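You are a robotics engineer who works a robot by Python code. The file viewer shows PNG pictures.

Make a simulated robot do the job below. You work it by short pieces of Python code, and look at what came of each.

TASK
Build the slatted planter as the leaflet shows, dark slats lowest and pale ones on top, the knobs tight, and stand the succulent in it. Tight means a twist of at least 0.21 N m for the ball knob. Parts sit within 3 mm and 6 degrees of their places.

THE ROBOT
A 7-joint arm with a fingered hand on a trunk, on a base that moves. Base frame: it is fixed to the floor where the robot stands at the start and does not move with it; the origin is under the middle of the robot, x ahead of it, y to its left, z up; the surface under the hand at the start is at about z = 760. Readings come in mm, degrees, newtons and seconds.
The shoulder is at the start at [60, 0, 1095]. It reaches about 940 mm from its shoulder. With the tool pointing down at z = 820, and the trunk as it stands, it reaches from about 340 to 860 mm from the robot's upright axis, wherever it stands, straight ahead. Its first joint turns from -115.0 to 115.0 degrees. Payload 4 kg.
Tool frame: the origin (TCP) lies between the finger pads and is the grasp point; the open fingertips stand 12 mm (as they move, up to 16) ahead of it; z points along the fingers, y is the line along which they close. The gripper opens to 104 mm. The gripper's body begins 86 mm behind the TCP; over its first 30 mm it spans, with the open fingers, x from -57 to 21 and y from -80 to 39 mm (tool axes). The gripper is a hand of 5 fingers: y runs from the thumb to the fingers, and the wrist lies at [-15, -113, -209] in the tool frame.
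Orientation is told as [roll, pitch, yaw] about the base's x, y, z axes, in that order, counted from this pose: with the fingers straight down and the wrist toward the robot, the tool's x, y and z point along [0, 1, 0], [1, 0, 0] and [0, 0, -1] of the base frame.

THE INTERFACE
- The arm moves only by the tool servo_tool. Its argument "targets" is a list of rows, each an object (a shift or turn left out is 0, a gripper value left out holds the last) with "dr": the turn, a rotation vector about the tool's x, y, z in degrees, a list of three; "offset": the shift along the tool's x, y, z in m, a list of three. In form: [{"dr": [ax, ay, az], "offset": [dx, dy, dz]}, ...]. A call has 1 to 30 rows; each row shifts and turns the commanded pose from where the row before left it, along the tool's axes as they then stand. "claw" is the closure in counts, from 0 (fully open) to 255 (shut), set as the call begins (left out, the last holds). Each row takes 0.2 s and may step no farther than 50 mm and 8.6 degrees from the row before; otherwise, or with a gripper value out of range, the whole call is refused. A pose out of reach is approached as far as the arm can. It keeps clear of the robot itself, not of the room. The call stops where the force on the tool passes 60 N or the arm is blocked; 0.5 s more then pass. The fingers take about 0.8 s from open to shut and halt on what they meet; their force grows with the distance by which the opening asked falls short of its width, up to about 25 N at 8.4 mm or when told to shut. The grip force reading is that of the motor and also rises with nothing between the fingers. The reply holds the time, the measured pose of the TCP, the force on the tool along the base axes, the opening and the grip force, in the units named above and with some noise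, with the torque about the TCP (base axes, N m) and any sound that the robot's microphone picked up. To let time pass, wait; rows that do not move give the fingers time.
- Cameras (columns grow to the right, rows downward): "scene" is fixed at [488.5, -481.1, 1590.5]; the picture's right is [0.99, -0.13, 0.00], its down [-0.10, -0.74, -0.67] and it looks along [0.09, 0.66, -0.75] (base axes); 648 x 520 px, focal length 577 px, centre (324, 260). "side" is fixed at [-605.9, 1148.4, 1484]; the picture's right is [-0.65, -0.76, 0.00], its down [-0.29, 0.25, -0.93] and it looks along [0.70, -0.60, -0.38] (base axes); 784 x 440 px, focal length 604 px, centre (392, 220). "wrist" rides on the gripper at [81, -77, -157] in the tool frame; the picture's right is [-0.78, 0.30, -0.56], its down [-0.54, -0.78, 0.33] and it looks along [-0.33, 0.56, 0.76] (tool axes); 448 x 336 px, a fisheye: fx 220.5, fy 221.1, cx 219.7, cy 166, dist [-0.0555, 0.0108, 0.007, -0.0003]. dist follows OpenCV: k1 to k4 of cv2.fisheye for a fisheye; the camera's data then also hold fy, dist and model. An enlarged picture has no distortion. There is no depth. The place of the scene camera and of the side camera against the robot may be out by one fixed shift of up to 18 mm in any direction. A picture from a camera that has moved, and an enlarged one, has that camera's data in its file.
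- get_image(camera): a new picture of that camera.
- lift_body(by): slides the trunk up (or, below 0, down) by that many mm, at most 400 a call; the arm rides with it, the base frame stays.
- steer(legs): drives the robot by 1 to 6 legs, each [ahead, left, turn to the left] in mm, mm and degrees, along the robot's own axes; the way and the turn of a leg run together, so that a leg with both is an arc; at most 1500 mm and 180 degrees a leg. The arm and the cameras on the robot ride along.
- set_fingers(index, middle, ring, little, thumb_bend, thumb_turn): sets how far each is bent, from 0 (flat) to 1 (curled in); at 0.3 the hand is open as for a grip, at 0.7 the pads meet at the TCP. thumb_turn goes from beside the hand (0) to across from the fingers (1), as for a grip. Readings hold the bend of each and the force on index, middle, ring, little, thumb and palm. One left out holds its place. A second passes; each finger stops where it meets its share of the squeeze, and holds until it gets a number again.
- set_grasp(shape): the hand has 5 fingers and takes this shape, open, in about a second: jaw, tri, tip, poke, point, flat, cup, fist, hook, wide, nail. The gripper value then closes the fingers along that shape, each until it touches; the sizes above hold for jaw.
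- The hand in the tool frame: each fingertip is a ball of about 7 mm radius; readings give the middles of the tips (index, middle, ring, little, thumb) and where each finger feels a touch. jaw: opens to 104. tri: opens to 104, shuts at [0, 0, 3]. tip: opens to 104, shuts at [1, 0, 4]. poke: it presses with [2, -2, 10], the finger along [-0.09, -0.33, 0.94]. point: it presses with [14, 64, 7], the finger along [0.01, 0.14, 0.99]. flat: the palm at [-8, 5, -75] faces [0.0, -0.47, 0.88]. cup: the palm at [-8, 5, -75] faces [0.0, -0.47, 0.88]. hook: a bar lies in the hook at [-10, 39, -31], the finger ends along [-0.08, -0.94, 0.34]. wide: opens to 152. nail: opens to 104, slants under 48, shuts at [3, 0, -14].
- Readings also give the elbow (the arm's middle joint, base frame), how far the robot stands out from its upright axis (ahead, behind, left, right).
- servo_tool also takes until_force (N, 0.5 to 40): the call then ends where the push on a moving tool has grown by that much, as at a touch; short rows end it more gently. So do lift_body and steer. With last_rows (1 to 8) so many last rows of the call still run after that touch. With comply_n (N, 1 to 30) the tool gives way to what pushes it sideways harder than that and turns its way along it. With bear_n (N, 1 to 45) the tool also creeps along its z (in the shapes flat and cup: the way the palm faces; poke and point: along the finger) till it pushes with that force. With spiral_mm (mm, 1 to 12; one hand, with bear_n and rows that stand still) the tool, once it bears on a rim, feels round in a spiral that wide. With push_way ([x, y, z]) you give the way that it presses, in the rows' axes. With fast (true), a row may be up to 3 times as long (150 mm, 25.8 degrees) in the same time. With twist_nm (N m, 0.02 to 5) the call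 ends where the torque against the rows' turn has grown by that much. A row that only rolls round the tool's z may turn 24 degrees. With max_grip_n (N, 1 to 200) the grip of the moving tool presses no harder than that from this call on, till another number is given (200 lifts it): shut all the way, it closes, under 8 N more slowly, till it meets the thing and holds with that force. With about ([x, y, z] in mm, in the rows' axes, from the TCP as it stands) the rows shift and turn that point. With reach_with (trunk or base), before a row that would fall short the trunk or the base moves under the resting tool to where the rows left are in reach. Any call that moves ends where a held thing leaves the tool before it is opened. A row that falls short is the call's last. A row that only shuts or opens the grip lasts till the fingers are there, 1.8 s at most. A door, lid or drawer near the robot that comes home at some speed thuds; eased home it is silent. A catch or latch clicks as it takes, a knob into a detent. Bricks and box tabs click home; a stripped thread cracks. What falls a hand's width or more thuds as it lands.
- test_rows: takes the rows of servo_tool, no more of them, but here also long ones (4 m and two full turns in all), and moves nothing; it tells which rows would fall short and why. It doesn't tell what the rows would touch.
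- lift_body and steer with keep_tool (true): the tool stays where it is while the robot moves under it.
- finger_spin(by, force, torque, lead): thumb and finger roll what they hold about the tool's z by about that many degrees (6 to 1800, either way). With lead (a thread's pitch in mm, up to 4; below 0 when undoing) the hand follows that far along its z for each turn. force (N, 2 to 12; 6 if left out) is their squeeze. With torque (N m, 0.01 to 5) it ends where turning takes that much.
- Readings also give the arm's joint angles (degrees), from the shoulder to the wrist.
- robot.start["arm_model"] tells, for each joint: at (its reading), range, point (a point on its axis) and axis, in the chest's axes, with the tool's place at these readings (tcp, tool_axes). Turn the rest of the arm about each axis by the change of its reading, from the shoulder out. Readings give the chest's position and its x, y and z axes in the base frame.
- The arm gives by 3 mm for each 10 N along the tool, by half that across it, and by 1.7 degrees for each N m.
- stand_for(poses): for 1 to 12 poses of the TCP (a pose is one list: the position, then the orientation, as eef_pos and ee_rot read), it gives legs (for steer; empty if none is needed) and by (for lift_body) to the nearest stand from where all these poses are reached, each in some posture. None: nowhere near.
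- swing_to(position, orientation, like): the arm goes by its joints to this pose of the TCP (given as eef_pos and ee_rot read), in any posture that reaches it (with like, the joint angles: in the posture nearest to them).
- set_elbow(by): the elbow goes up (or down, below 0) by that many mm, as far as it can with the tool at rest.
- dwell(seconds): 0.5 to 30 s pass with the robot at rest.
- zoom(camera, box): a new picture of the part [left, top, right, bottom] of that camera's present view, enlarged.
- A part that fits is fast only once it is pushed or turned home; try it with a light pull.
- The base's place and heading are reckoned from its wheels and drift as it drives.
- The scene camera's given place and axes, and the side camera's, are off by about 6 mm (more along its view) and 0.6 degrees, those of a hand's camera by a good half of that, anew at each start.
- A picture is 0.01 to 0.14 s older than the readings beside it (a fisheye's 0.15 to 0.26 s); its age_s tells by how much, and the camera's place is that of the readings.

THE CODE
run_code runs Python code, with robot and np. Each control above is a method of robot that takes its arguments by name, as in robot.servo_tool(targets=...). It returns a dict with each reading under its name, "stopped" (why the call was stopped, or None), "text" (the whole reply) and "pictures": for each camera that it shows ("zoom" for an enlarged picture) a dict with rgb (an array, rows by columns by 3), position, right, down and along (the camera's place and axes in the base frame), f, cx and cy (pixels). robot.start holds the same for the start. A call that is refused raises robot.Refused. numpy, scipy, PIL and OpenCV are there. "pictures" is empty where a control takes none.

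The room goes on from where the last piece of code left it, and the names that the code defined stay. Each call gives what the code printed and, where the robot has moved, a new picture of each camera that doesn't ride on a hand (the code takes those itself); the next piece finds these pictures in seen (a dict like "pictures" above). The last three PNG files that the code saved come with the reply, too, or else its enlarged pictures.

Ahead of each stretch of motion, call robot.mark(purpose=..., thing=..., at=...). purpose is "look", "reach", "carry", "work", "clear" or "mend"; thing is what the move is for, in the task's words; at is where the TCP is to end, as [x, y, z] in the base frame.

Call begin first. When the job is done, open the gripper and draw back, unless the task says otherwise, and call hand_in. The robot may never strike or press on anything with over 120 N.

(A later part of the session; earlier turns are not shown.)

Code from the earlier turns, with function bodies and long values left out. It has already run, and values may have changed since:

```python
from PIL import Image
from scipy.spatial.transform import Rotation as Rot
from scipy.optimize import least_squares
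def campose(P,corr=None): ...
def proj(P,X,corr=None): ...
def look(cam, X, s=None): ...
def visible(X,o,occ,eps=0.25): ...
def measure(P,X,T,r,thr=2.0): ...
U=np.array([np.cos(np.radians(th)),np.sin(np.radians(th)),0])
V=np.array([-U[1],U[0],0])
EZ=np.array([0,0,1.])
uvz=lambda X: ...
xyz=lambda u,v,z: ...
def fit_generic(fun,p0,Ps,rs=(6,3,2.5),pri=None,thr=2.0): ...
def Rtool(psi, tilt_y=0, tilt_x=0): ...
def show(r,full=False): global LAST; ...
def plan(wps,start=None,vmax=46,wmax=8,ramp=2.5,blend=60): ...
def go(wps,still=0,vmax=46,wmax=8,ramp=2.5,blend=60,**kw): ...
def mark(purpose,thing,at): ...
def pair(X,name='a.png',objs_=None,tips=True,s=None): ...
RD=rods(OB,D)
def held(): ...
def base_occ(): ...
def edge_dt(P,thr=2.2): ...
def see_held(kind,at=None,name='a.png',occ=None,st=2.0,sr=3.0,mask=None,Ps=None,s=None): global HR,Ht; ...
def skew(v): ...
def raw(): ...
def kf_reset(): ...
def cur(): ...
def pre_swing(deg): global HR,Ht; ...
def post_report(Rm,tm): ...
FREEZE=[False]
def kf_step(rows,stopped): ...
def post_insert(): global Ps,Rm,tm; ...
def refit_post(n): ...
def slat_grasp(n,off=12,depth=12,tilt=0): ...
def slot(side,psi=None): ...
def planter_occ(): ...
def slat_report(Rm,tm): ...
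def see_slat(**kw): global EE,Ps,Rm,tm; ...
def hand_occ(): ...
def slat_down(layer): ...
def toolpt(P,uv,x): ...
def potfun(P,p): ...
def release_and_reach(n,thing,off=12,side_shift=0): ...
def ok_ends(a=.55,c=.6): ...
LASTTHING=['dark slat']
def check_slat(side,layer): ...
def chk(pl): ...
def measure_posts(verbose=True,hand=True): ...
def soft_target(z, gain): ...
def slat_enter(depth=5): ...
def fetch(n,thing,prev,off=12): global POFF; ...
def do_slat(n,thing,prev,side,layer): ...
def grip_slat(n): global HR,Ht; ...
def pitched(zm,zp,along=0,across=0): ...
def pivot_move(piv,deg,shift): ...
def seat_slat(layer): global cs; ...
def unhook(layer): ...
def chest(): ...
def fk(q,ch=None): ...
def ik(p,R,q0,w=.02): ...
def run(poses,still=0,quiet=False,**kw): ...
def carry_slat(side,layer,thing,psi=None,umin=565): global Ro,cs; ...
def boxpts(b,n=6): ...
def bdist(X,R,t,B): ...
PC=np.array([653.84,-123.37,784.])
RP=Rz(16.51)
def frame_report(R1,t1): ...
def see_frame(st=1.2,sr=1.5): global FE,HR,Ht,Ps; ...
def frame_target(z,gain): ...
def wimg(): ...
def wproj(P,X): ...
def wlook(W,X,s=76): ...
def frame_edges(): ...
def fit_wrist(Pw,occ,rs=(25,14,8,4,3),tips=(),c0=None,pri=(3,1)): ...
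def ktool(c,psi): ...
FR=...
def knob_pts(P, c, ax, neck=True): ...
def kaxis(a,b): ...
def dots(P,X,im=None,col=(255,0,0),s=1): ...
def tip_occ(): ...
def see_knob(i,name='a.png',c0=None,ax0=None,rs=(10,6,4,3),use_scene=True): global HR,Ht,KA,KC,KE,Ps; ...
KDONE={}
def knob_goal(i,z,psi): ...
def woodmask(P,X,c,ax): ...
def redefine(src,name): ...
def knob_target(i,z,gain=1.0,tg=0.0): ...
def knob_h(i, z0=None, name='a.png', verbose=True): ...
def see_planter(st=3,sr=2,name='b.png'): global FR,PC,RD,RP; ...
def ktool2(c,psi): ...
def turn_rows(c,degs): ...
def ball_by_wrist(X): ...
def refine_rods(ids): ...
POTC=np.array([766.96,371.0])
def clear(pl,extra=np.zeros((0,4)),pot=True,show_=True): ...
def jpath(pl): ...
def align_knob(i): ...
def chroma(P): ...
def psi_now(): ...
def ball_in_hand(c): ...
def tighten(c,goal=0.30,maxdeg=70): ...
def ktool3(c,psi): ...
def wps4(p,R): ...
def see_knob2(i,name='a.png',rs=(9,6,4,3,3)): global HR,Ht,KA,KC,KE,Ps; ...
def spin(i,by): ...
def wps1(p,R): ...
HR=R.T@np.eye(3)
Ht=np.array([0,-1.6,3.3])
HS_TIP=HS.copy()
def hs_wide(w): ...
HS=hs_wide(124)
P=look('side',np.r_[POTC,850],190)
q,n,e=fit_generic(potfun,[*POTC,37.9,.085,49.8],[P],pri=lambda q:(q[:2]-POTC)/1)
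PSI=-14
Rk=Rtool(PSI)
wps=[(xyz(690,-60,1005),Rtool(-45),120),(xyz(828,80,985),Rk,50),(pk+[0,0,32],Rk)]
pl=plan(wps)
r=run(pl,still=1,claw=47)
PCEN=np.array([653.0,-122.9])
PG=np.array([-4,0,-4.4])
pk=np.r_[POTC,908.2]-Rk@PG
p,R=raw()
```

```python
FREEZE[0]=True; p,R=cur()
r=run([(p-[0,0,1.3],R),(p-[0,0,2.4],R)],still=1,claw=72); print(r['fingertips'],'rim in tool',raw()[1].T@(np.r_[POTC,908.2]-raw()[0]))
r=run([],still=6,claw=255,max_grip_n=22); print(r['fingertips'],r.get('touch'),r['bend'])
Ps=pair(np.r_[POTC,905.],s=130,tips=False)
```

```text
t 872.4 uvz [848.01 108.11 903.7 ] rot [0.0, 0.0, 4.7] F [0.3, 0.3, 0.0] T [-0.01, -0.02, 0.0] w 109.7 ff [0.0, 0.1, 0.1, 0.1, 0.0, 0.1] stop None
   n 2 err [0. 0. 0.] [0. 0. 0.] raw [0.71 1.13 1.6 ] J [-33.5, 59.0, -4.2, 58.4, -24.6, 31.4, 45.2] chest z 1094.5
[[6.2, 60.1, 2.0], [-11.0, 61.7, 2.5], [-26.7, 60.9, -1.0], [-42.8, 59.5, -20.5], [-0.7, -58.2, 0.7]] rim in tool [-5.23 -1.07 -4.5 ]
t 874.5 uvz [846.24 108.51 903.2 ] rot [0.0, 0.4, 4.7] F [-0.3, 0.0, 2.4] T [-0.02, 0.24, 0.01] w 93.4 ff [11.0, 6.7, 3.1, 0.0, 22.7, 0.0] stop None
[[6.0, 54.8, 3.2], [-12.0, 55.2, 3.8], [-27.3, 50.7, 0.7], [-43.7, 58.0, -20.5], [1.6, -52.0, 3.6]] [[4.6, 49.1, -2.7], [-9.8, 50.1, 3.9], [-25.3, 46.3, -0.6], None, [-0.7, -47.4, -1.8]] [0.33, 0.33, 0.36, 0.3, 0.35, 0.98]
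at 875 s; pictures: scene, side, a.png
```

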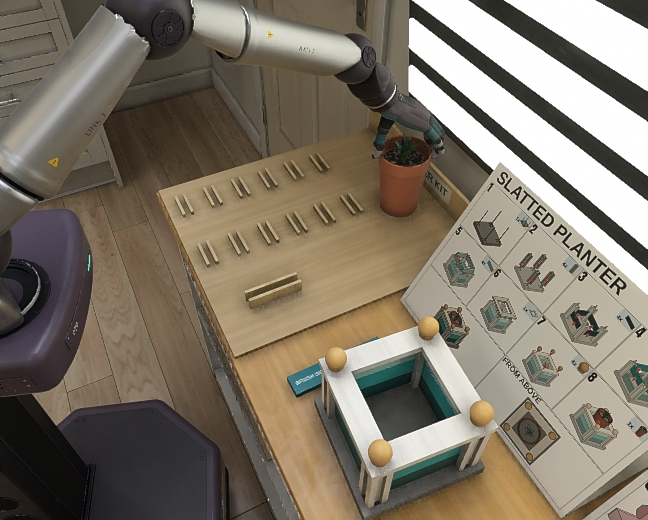

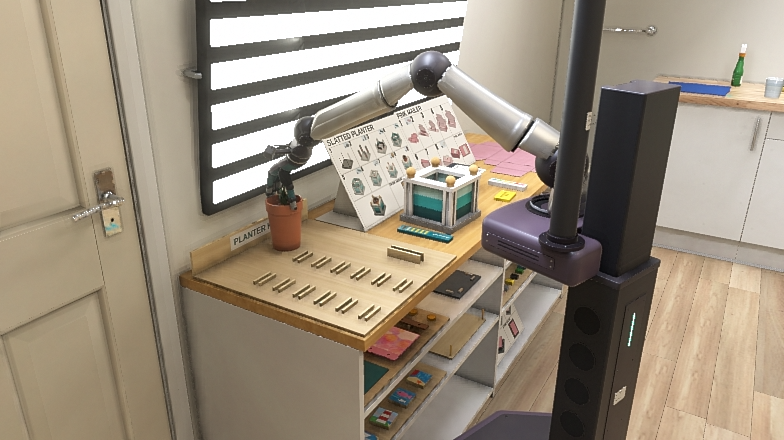

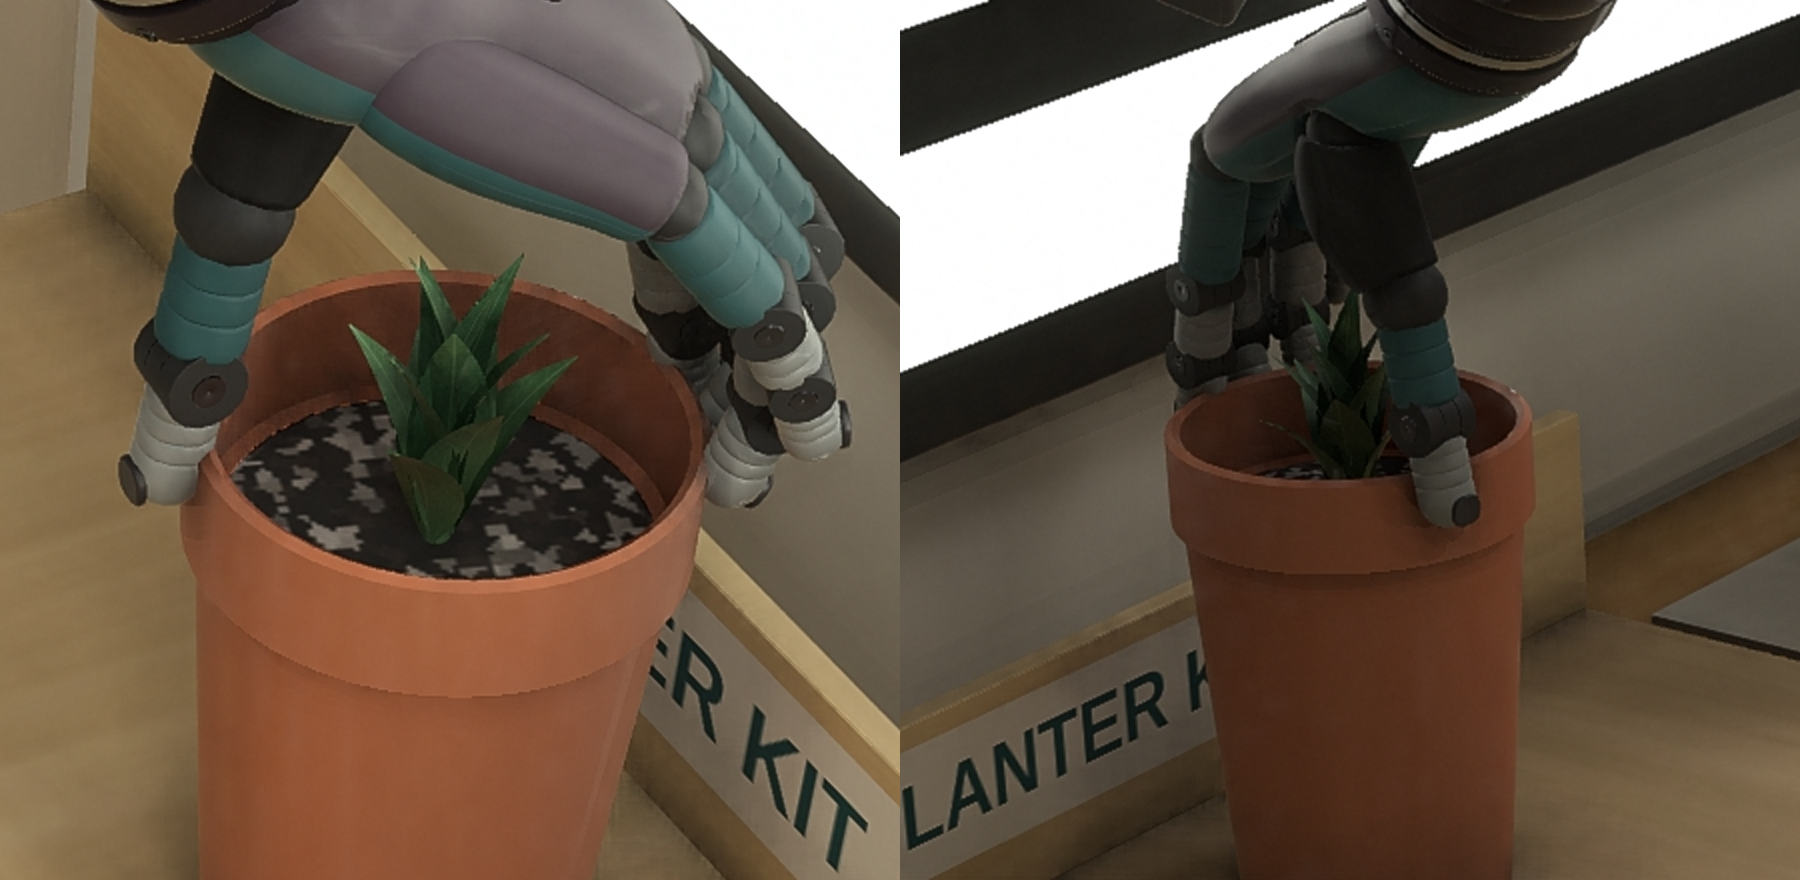

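```python
PH=137.8
def pot_pts(P,c,ax):
    o=campose(P)[0]; d=c-ax*60-o; d/=np.linalg.norm(d); e=np.cross(d,ax); e/=np.linalg.norm(e); f=np.cross(e,ax); f*=-np.sign(f@d); X=[];T=[]
    el=abs(d@ax)/np.sqrt(1-(d@ax)**2); k=min(.9,.0835*el); w=np.sqrt(1-k*k)
    for s in(-1,1):
        for z in np.linspace(14,100,22): X.append(c-ax*(PH-z)+(s*e*w+f*k)*(37.85+z*.0835)); T.append(ax)
        for z in np.linspace(4,20,6): X.append(c-ax*z+s*e*49.75); T.append(ax)
    for t in np.radians(np.arange(0,360,6)): X.append(c+45.83*(np.sin(t)*e+np.cos(t)*f)); T.append(np.cos(t)*e-np.sin(t)*f)
    for t in np.radians(np.arange(-60,61,6)): X.append(c-ax*PH+37.0*(np.sin(t)*e+np.cos(t)*f)); T.append(np.cos(t)*e-np.sin(t)*f)
    return np.array(X),np.array(T)
def wide_occ():
    p,R=cur(); return [(R,p,np.array([[-56,-55,-130,22,45,-70],[-54,38,-75,20,72,12],[-12,-68,-90,14,-36,12],[-55,-150,-250,28,-30,-120]],float))]
def see_pot(name='a.png',held_=True,c0=None,rs=(14,9,6,4,3),occ=True):
    global HR,Ht,PTC,PTA
    if held_: Ro_,c=held(); ax=Ro_[:,2]
    else: c=np.array(c0); ax=EZ
    p,R=cur(); Ps=[look('scene',c-ax*45,135),look('side',c-ax*60,165)]
    oc=(wide_occ() if occ else [])+[(RP,PC,np.array([[-88,54,-14,88,88,120.5],[-88,-88,-14,88,-54,120.5],[54,-88,-14,88,88,120.5],[-88,-88,-14,-54,88,120.5]]))]+[(np.eye(3),k,np.array([[-14,-14,-17,14,14,14.]])) for k in KDONE.values()]
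    q0=np.r_[c,np.degrees(np.arctan(ax[:2]/ax[2]))]; q=q0.copy()
    for r in rs:
        ms=[]
        for P in Ps:
            X,T=pot_pts(P,q[:3],kaxis(*q[3:])); v=visible(X,campose(P)[0],oc)
            if P['cam']=='scene': v[116:]=False
            v=np.nonzero(v)[0]; u,n,ok,w=measure(P,X[v],T[v],r,2); ms.append((P,v[ok],u[ok],n[ok],w[ok]))
        res=lambda q:np.concatenate([((proj(P,pot_pts(P,q[:3],kaxis(*q[3:]))[0][v])-u)*n).sum(1)*w/.7 for P,v,u,n,w in ms]+[(q-q0)/[3,3,3,3,3]])
        s=least_squares(res,q,loss='cauchy',f_scale=max(1,r/4)); q=s.x
    PTC,PTA=q[:3],kaxis(*q[3:])
    if held_: dR=Rot.align_vectors([PTA],[Ro_[:,2]])[0].as_matrix(); HR,Ht=R.T@dR@Ro_,R.T@(PTC-p)
    bot=PTC-PTA*PH
    print('pot n',[len(m[1]) for m in ms],'med',round(np.median(np.abs(s.fun))*.7,2),'rim',PTC,'tilt',q[3:],'| rim in raw tool',raw()[1].T@(PTC-raw()[0]),'| rim-centre',PTC[:2]-PCEN,'bottom-centre',bot[:2]-PCEN,'z',round(bot[2],1))
    ims=[]
    for P,v,u,n,w in ms: im=dots(P,pot_pts(P,PTC,PTA)[0][v],s=2); h,w_=im.shape[:2]; ims.append(im[(h-880)//2:(h+880)//2,(w_-900)//2:(w_+900)//2])
    if name: Image.fromarray(np.hstack(ims)).save(name)
p,R=cur(); HR=R.T@np.eye(3); Ht=R.T@(np.r_[POTC,908.2]-p); see_pot(None)
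pF=np.r_[PCEN,784+PH]; mark('carry','succulent',pF-Rtool(-95)@Ht)
r=go([(p+[0,0,16],R)],vmax=7,still=2); print(r.get('mean force'),r['fingertips'],r.get('touch')); see_pot()
```

```text
pot n [68, 97] med 0.35 rim [767.1  370.68 907.89] tilt [ 0.16 -0.08] | rim in raw tool [-5.5   0.82 -4.7 ] | rim-centre [114.1  493.58] bottom-centre [113.73 493.78] z 770.1
t 876.0 uvz [848.13 107.23 919.2 ] rot [-0.1, 0.1, 4.5] F [-0.7, -0.2, -4.4] T [0.04, 0.0, 0.0] w 94.2 ff [11.5, 6.5, 3.8, 0.1, 21.5, 0.0] stop None
   n 5 err [0. 0. 0.] [ 0. -0.  0.] raw [1.11 0.33 1.1 ] J [-33.1, 57.7, -3.6, 58.1, -24.2, 32.9, 44.1] chest z 1094.5
[0.13, -0.04, -4.34] [[6.0, 54.8, 3.2], [-10.5, 55.3, 4.6], [-27.3, 50.7, 0.7], [-43.7, 58.0, -20.5], [0.3, -52.1, 2.7]] [[5.4, 49.8, -3.1], [-11.5, 50.4, 4.0], [-24.6, 47.5, 0.2], None, [0.3, -46.7, -0.6]]
pot n [68, 97] med 0.37 rim [768.58 370.01 921.51] tilt [-0.45 -1.14] | rim in raw tool [-5.52  0.14 -2.3 ] | rim-centre [115.58 492.91] bottom-centre [116.65 495.65] z 783.7
at 876 s; pictures: scene, side, a.png
```

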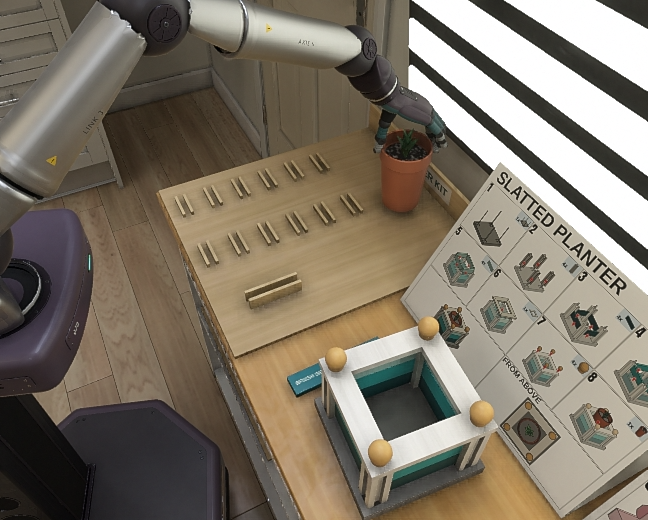

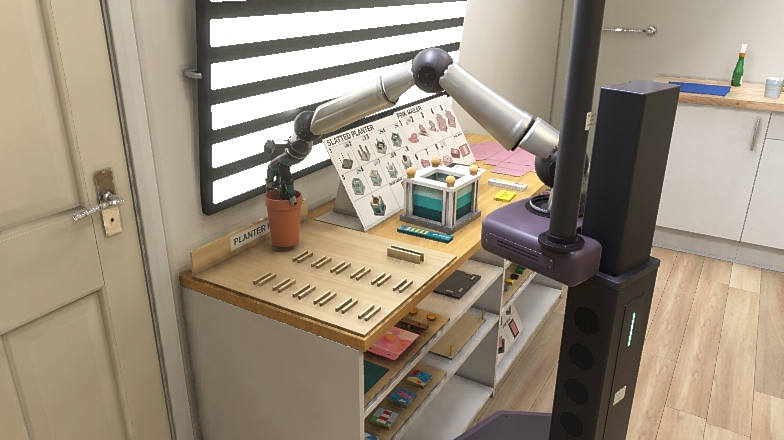

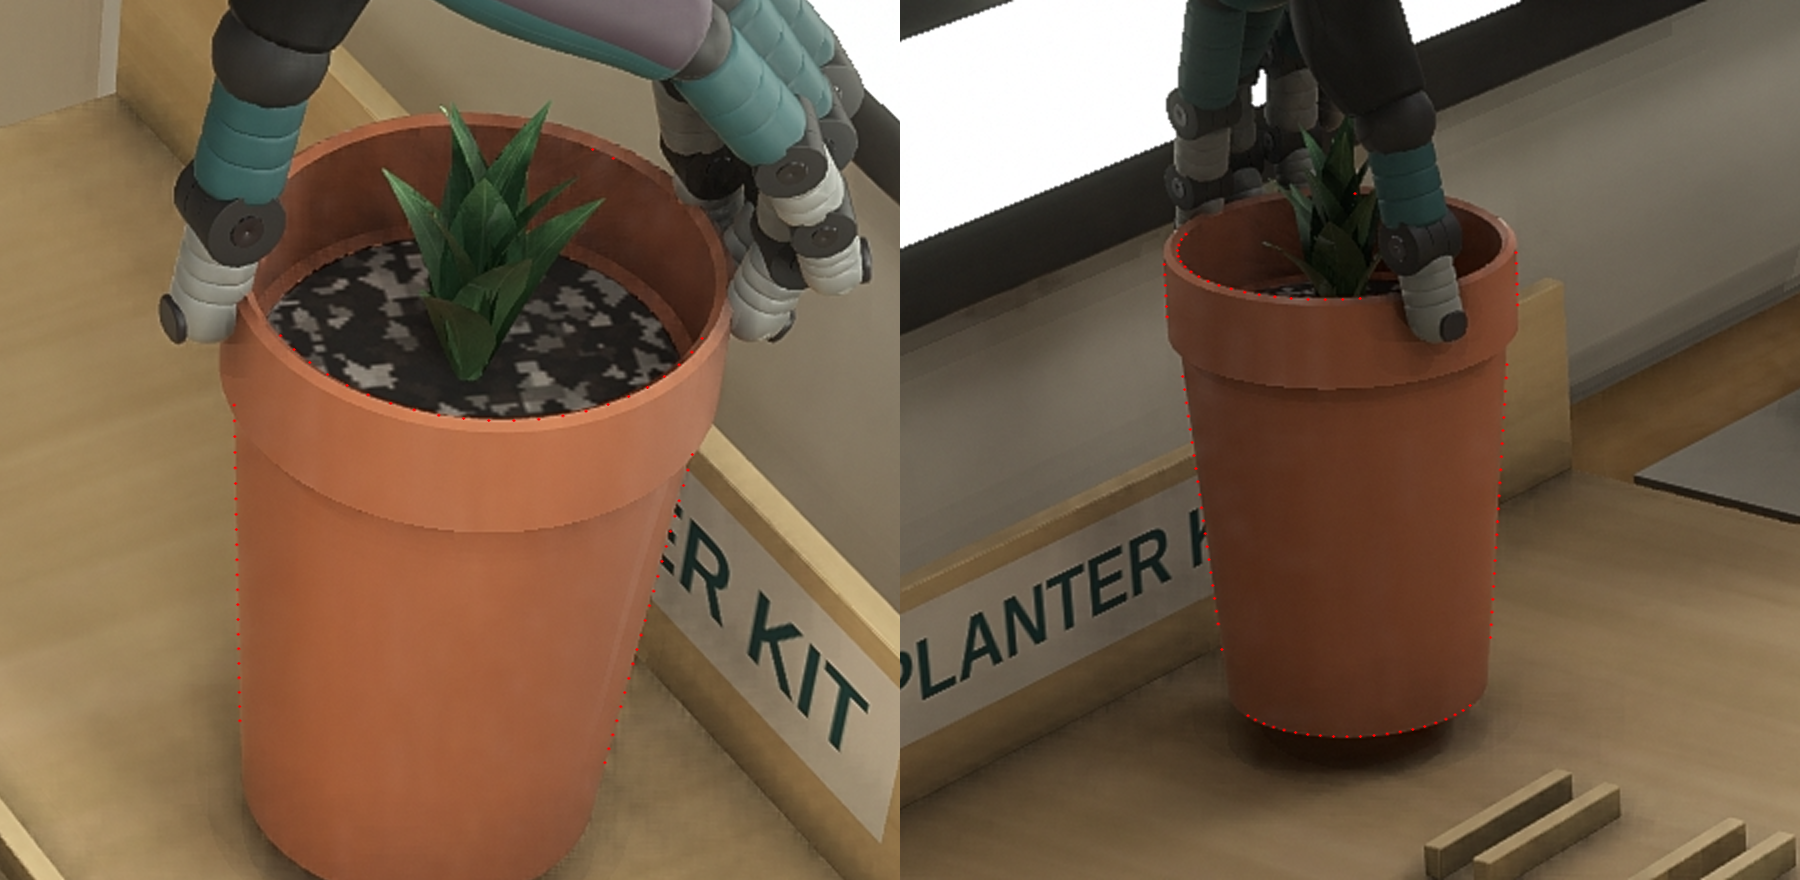

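```python
z0=PTC[2]; r=robot.dwell(seconds=2); show(r); print(r.get('touch')); see_pot(None,rs=(6,4,3)); print('creep',PTC[2]-z0)
def pot_goal(z,psi):
    Rn=Rtool(psi); Rn=Rot.align_vectors([EZ],[(Rn@HR)[:,2]])[0].as_matrix()@Rn; return np.r_[PCEN,z+PH]-Rn@Ht,Rn
PSP=np.degrees(np.arctan2(RP[:,0]@V,RP[:,0]@U)); print('planter psi',PSP)
HS=hs_wide(100); PS=np.array([[*(Ht+HR[:,2]*-z),r_] for z,r_ in((5,50),(35,48),(70,45),(105,42))]+[[*(Ht+HR@[30*np.cos(a),30*np.sin(a),-PH+8]),9] for a in np.arange(8)*np.pi/4])
FREEZE[0]=False; p,R=cur(); pg,Rg=pot_goal(925,PSP-90)
wps=[(xyz(800,95,965),R,50),(xyz(670,-60,1095),Rtool(-55),110),(pg+[0,0,32],Rg,30),(pg,Rg)]
o=clear(plan(wps,vmax=8,wmax=1.5),PS,pot=False); pl=plan(wps,vmax=34,wmax=6,ramp=4); jpath(pl); print(len(pl),chk(pl))
print([int((a+b@Ht)[2]-PH) for a,b in pl])
```

```text
t 878.0 uvz [848.23 107.19 919.2 ] rot [0.0, 0.0, 4.5] F [0.2, 0.5, -3.7] T [0.02, 0.02, -0.03] w 93.9 ff [11.2, 6.9, 3.9, 0.1, 20.8, 0.1] stop None
[[5.2, 49.2, -2.7], [-11.0, 49.9, 4.3], [-24.8, 48.1, 1.2], None, [-1.1, -46.3, -1.0]]
pot n [68, 97] med 0.42 rim [768.61 369.77 921.56] tilt [-0.09 -1.95] | rim in raw tool [-5.75  0.05 -2.36] | rim-centre [115.61 492.67] bottom-centre [115.82 497.36] z 783.8
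creep 0.0538923061941432
planter psi -4.935460585512464
{'board': (34.2, 0, 33), 'panel': (37.0, 0, 7), 'planter': (11.3, 78, 34), 'rodB': (26.3, 64, 37)}
J min [-40.  23. -34.  59. -28.  31.  44.] max [-18.  57.  -4.  89. -20.  60.  75.] max step 5.5
22 True
[786, 795, 810, 829, 848, 866, 884, 903, 919, 933, 944, 952, 957, 959, 958, 958, 957, 957, 955, 941, 929, 925]
at 878 s; pictures: scene, side, 1357_zoom.png, 1358_zoom.png
```

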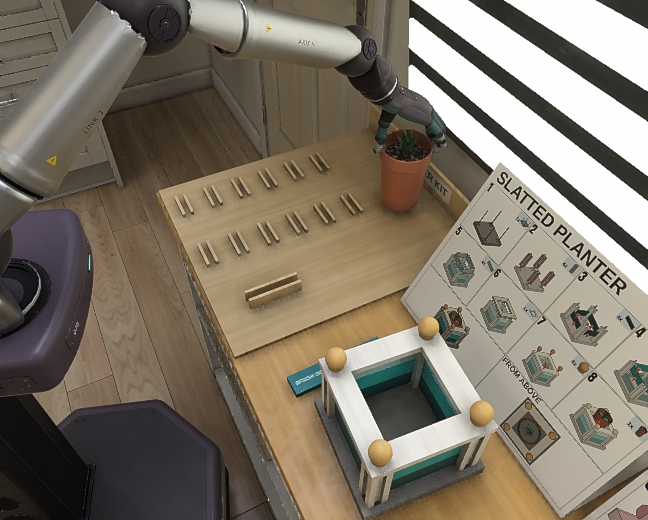

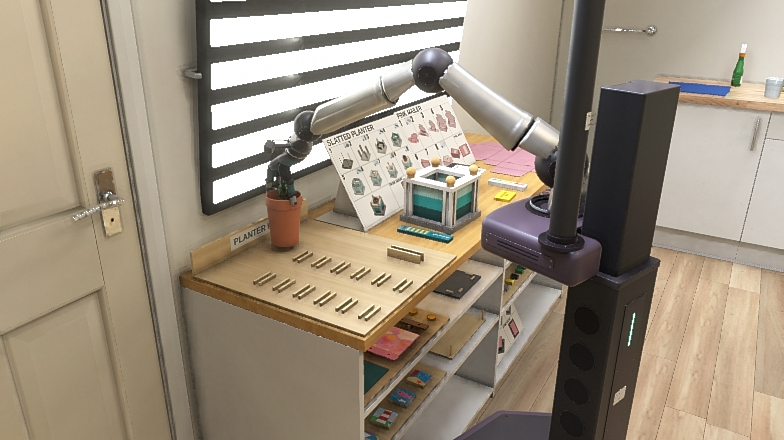

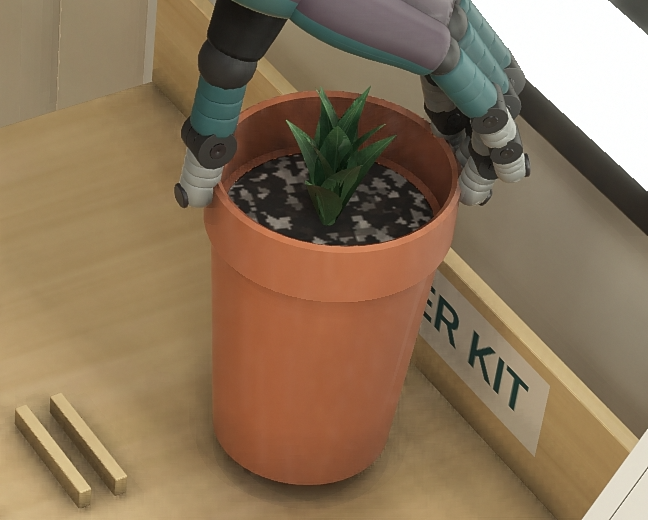

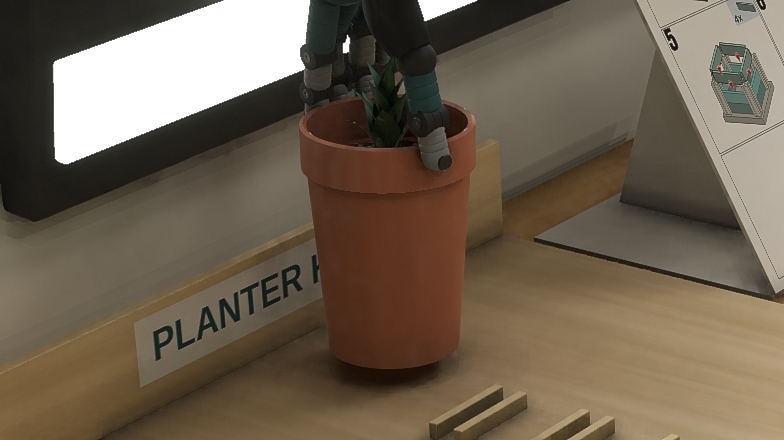

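```python
r=run(pl,still=2); print(r.get('touch')); FREEZE[0]=True; see_pot(rs=(22,14,9,6,4,3))
```

```text
t 882.9 uvz [ 584.06 -327.36 1058.7 ] rot [-1.7, 0.3, -76.1] F [-0.6, 1.2, -4.6] T [0.04, -0.03, 0.0] w 94.1 ff [10.2, 7.1, 4.1, 0.1, 20.0, 0.0] stop None
   n 22 err [ 0.33 -0.45 -0.38] [ 0.05 -0.09  0.  ] raw [ 0.56 -0.73 -0.47] J [-17.6, 32.3, -33.6, 83.3, -20.2, 56.2, 75.4] chest z 1094.2
[[5.2, 50.2, -1.5], [-10.9, 50.9, 3.7], [-25.1, 47.6, -0.7], None, [0.5, -46.5, -1.4]]
pot n [44, 96] med 0.32 rim [ 652.83 -122.34 1060.88] tilt [0.57 0.53] | rim in raw tool [-5.86 -0.17 -2.01] | rim-centre [-0.17  0.56] bottom-centre [-1.54 -0.71] z 923.1
at 883 s; pictures: scene, side, a.png
```

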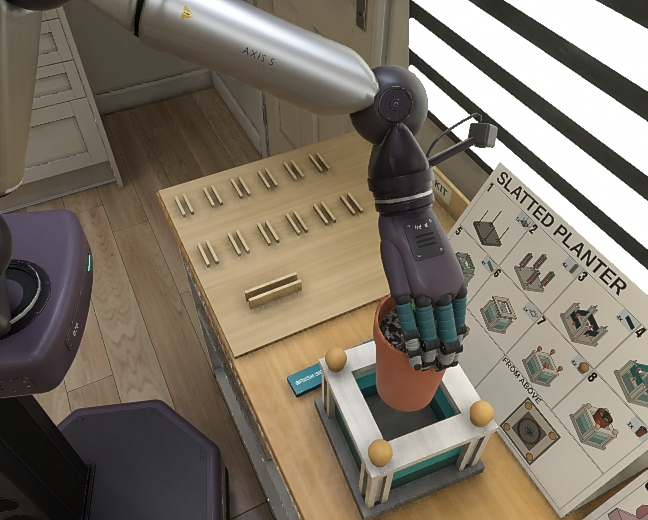

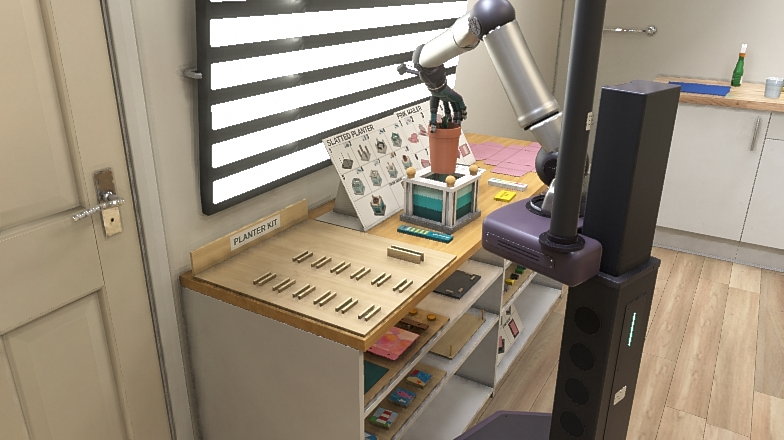

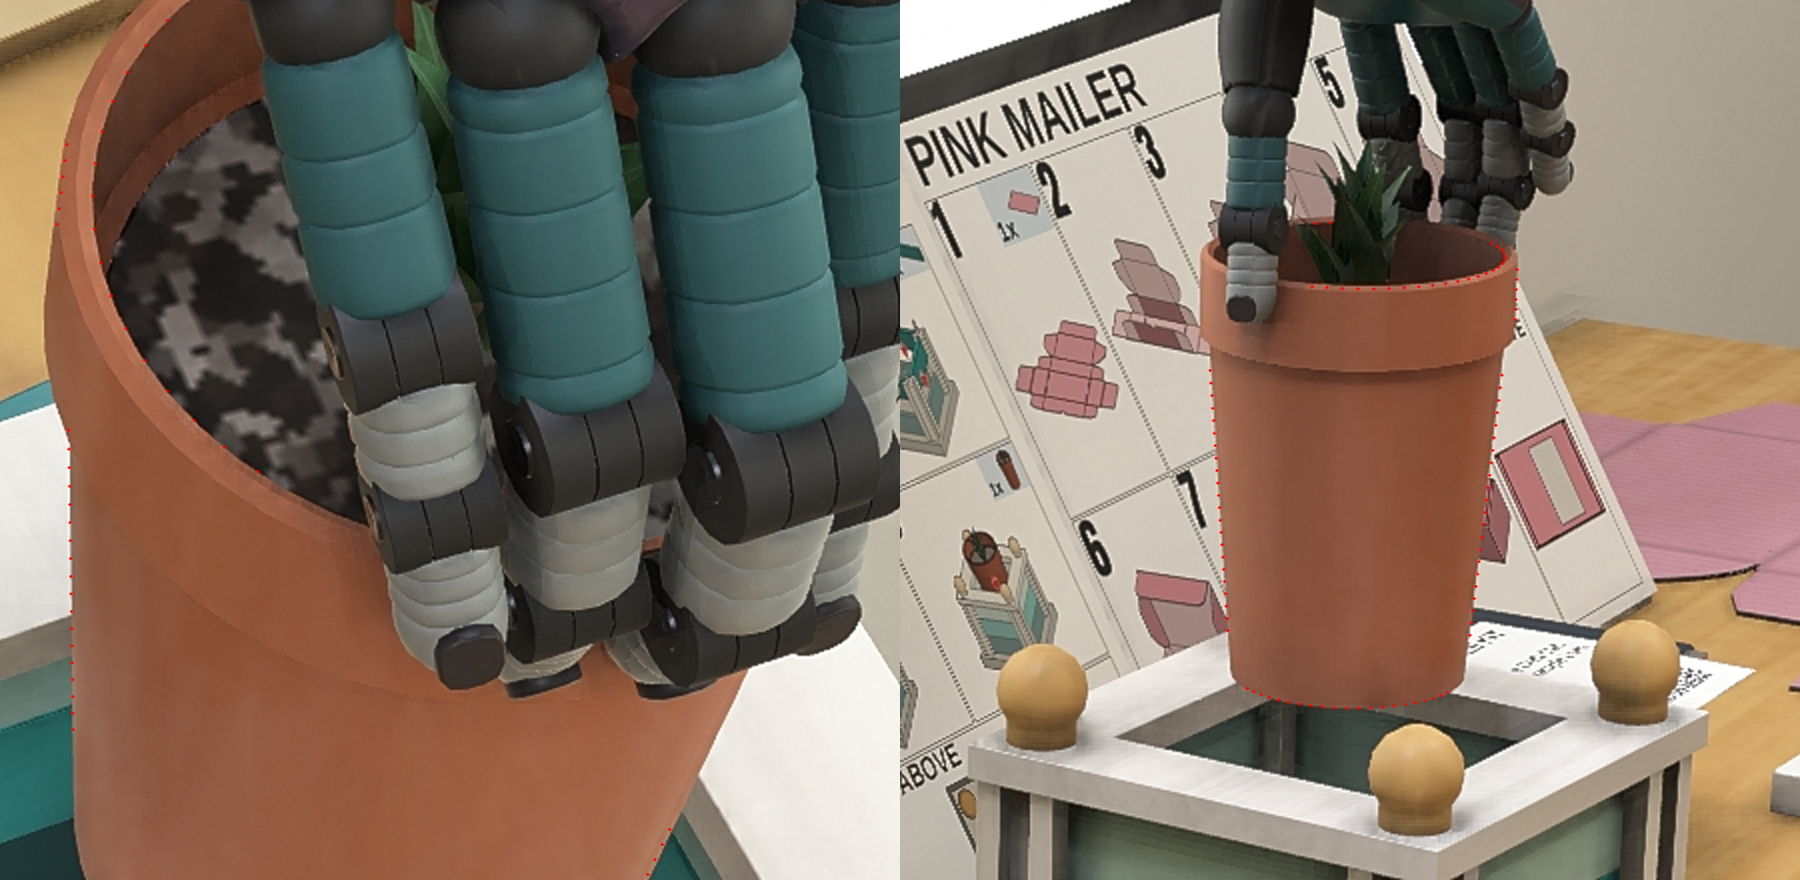

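```python
def pot_target(z,gain=1.0,tg=0.0):
    p,R=cur(); Ro_,c=held(); ax=Ro_[:,2]; dR=Rot.from_rotvec(Rot.align_vectors([EZ],[ax])[0].as_rotvec()*tg).as_matrix()
    m=c-ax*PH; ax2=dR@ax; e=(c-ax2*PH)[:2]-PCEN; m2=np.r_[PCEN+(1-gain)*e,z]; c2=m2+ax2*PH
    return c2+dR@(p-c),dR@R
r=go([pot_target(806,.8,.8)],vmax=26,still=2); print(r.get('touch')); see_pot(rs=(14,9,6,4,3))
```

```text
t 884.8 uvz [ 584.32 -325.66  942.7 ] rot [-1.3, 0.6, -76.0] F [0.5, -0.5, -4.7] T [0.01, -0.04, -0.03] w 94.7 ff [10.2, 7.3, 4.7, 0.0, 20.0, 0.0] stop None
   n 7 err [0. 0. 0.] [-0.  0. -0.] raw [-0.43  1.65  0.94] J [-17.6, 42.5, -33.3, 90.2, -19.2, 41.5, 82.9] chest z 1094.2
[[4.7, 50.4, -2.4], [-11.6, 49.7, 4.5], [-25.3, 47.1, 1.3], None, [-2.0, -46.9, -1.5]]
pot n [34, 37] med 0.23 rim [ 651.73 -121.37  944.67] tilt [-0.05 -0.56] | rim in raw tool [-6.79  0.32 -1.82] | rim-centre [-1.27  1.53] bottom-centre [-1.15  2.88] z 806.9
at 885 s; pictures: scene, side, a.png
```

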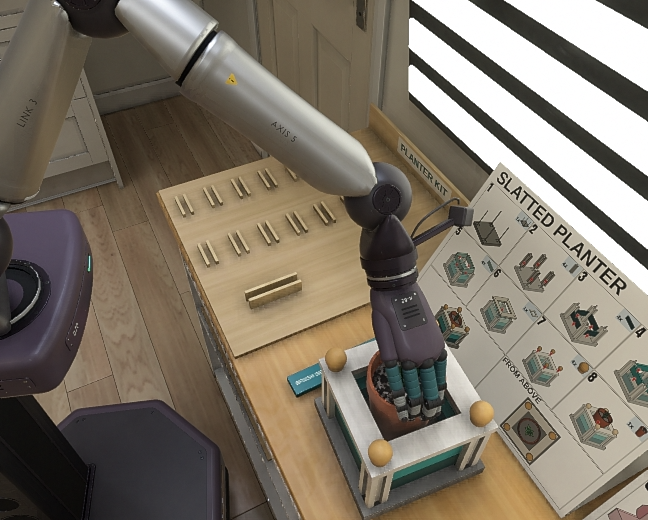

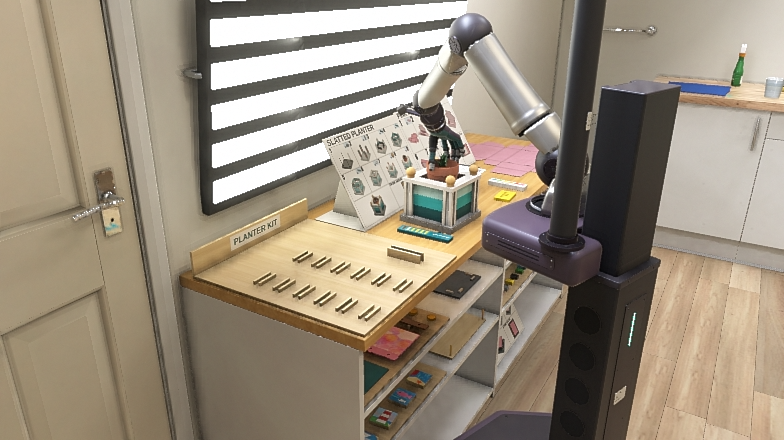

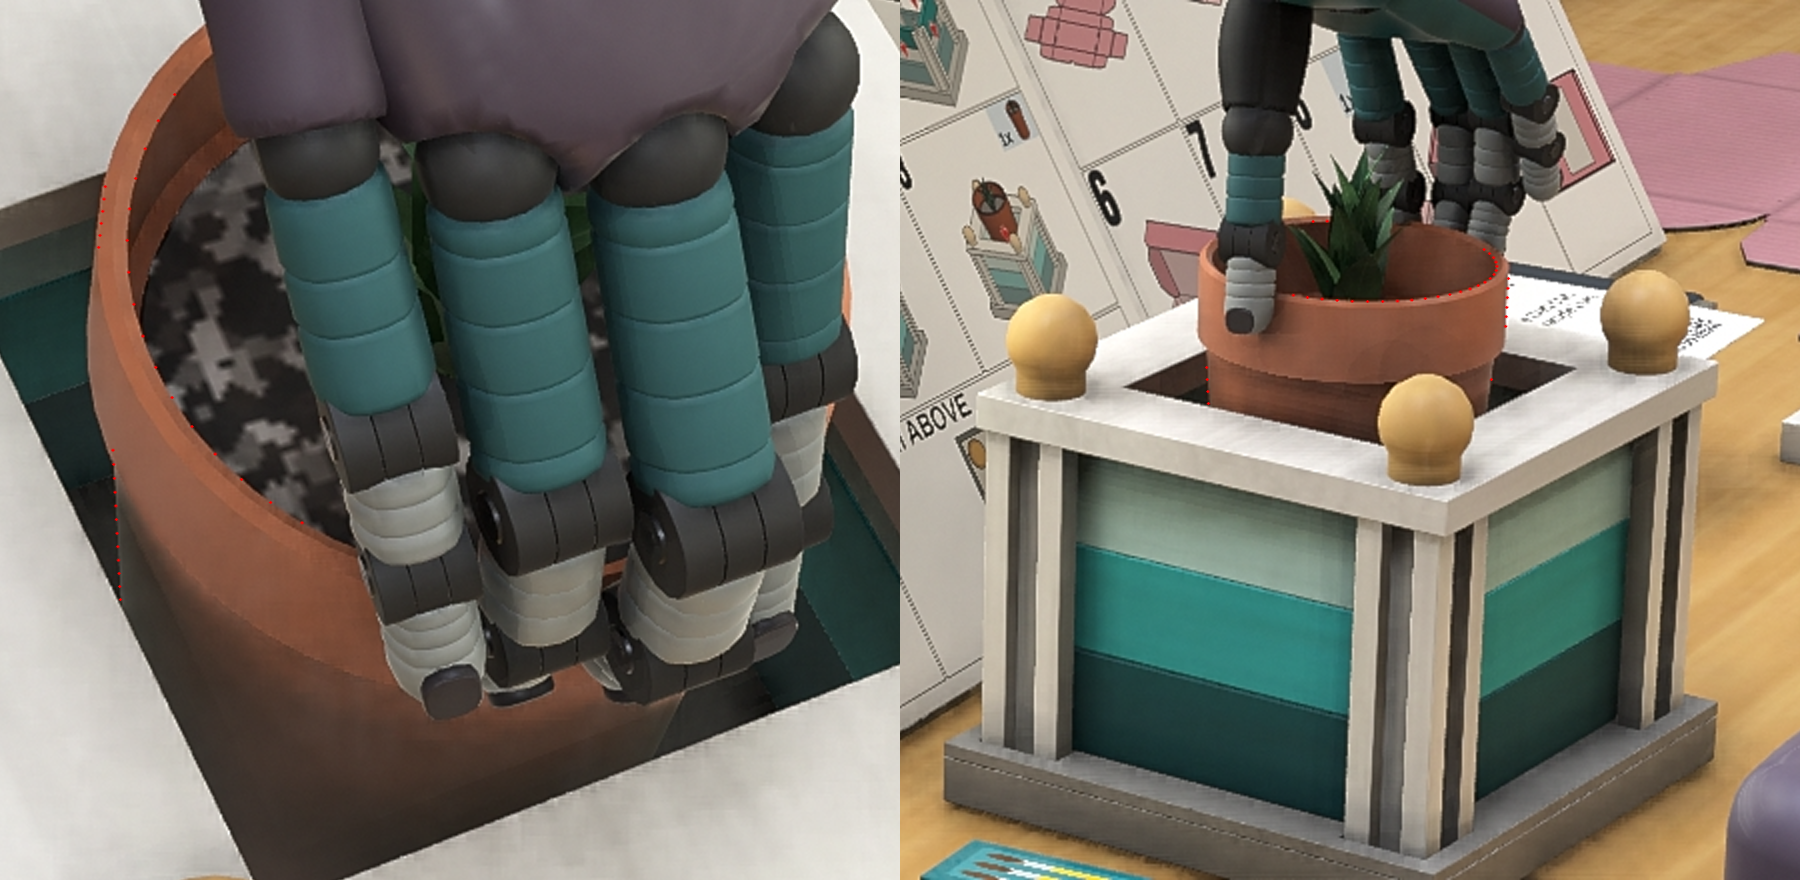

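```python
p,R=cur(); sh=np.array([1.15,-1.7,0])
r=go([(p+sh+[0,0,-6],R,4),(p+sh+[0,0,-18.5],R)],vmax=6,still=2); see_pot(rs=(9,6,4,3))
```

```text
t 886.5 uvz [ 583.71 -327.77  923.4 ] rot [-1.3, 0.6, -76.0] F [-0.3, 0.0, -4.0] T [-0.01, -0.03, 0.03] w 94.9 ff [9.8, 7.4, 4.7, 0.1, 19.6, 0.0] stop None
   n 6 err [0. 0. 0.] [ 0. -0. -0.] raw [-1.48  1.15  0.14] J [-17.1, 44.8, -33.1, 90.4, -18.9, 39.4, 83.7] chest z 1094.2
pot n [29, 33] med 0.19 rim [ 652.7  -123.93  925.95] tilt [ 0.38 -0.76] | rim in raw tool [-6.06  0.88 -2.43] | rim-centre [-0.3  -1.03] bottom-centre [-1.2   0.78] z 788.2
at 887 s; pictures: scene, side, a.png
```

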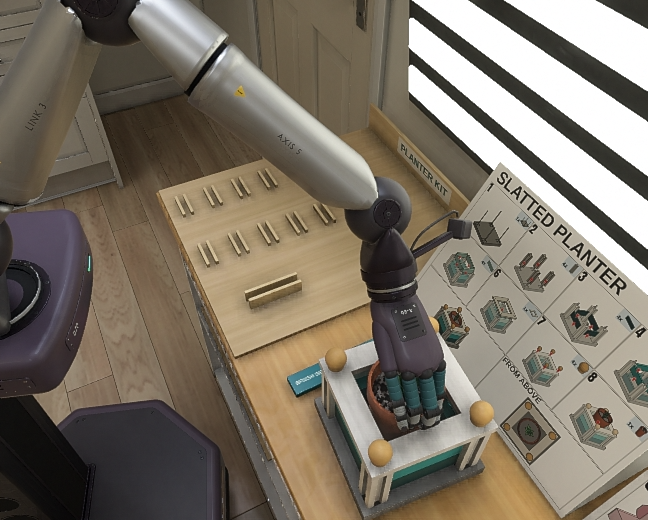

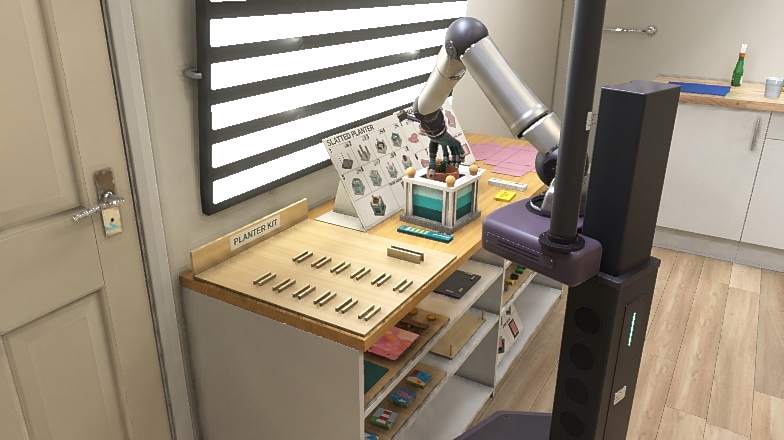

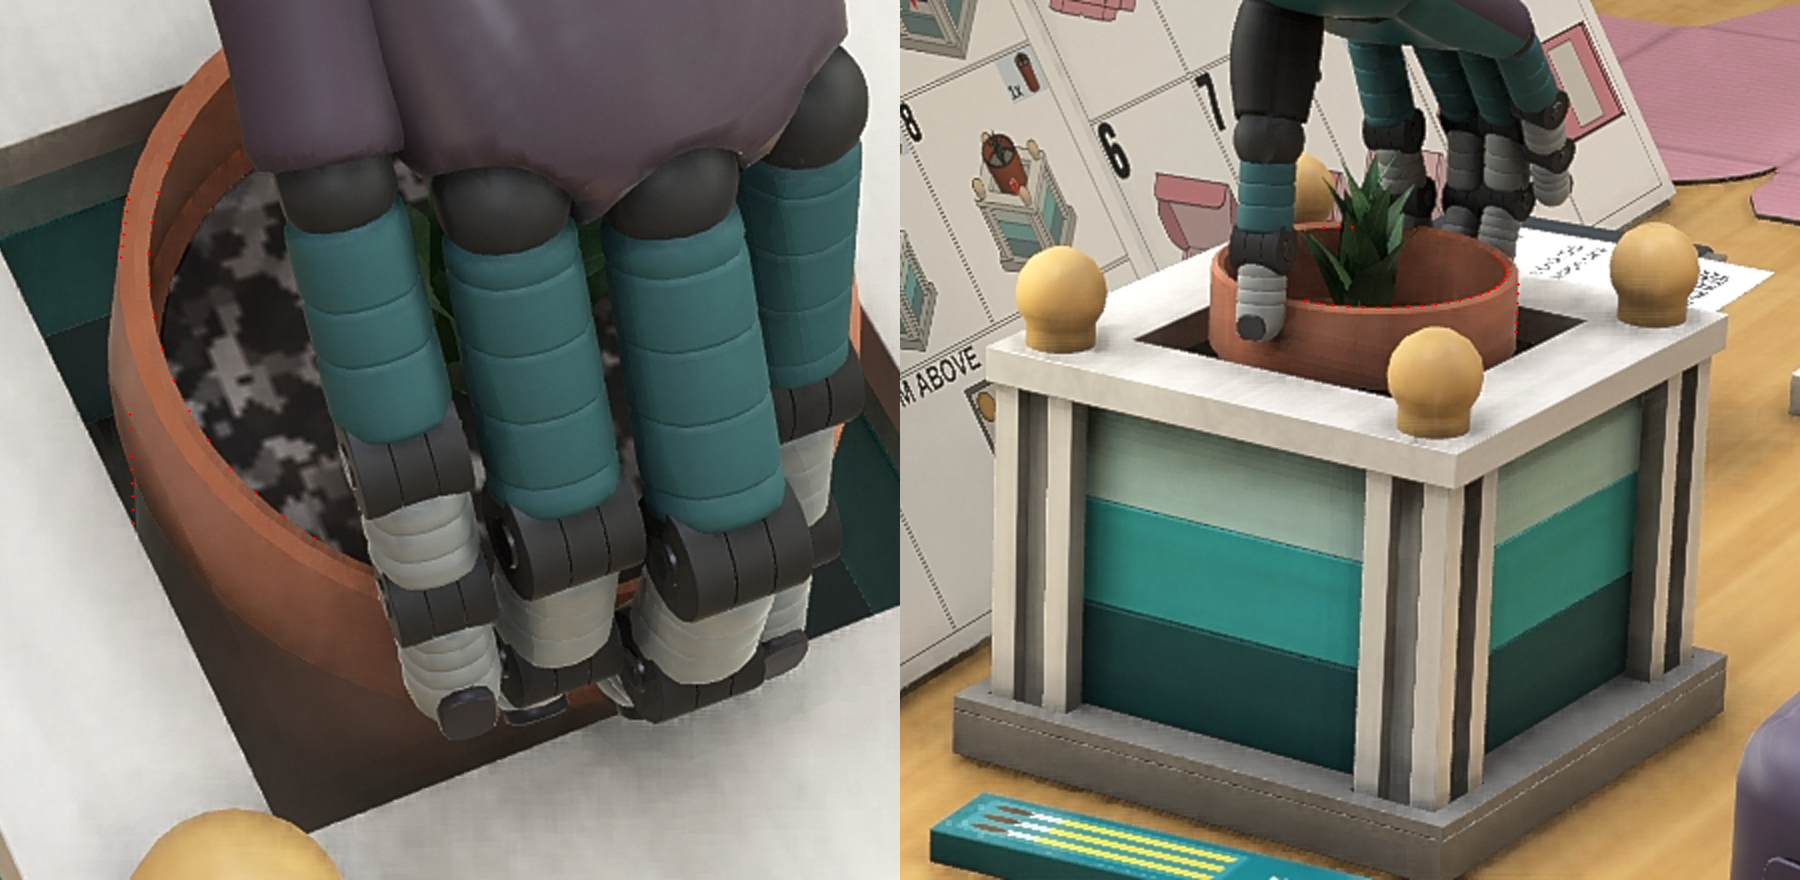

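```python
p,R=cur(); r=run([(p+[.6,0,-z],R) for z in(1.5,3,4.4,5.6,6.8,8)],until_force=4); print(r.get('touch')); see_pot(rs=(9,6,4,3))
```

```text
t 887.9 uvz [ 585.28 -329.05  920.7 ] rot [-1.3, 0.6, -76.0] F [-0.8, 1.5, -3.4] T [0.03, -0.03, -0.01] w 93.9 ff [8.6, 6.9, 3.9, 0.0, 18.6, 0.0] stop stopped in row 4: the force on the tool changed by as much as was asked; the commanded pose now lies on the row's line, as far along as the tool got
   n 6 err [-0.28  0.22  5.4 ] [0.01 0.01 0.04] raw [-0.18  0.45  5.44] J [-17.0, 45.1, -33.1, 90.4, -18.8, 39.0, 83.8] chest z 1094.2
[[4.1, 50.5, -1.2], [-11.1, 50.6, 5.3], [-25.1, 48.0, 0.9], None, [-0.2, -45.5, 0.0]]
pot n [32, 31] med 0.23 rim [ 652.44 -124.88  922.2 ] tilt [ 0.58 -0.88] | rim in raw tool [-8.19  0.61 -1.33] | rim-centre [-0.56 -1.98] bottom-centre [-1.96  0.12] z 784.4
at 888 s; pictures: scene, side, a.png
```

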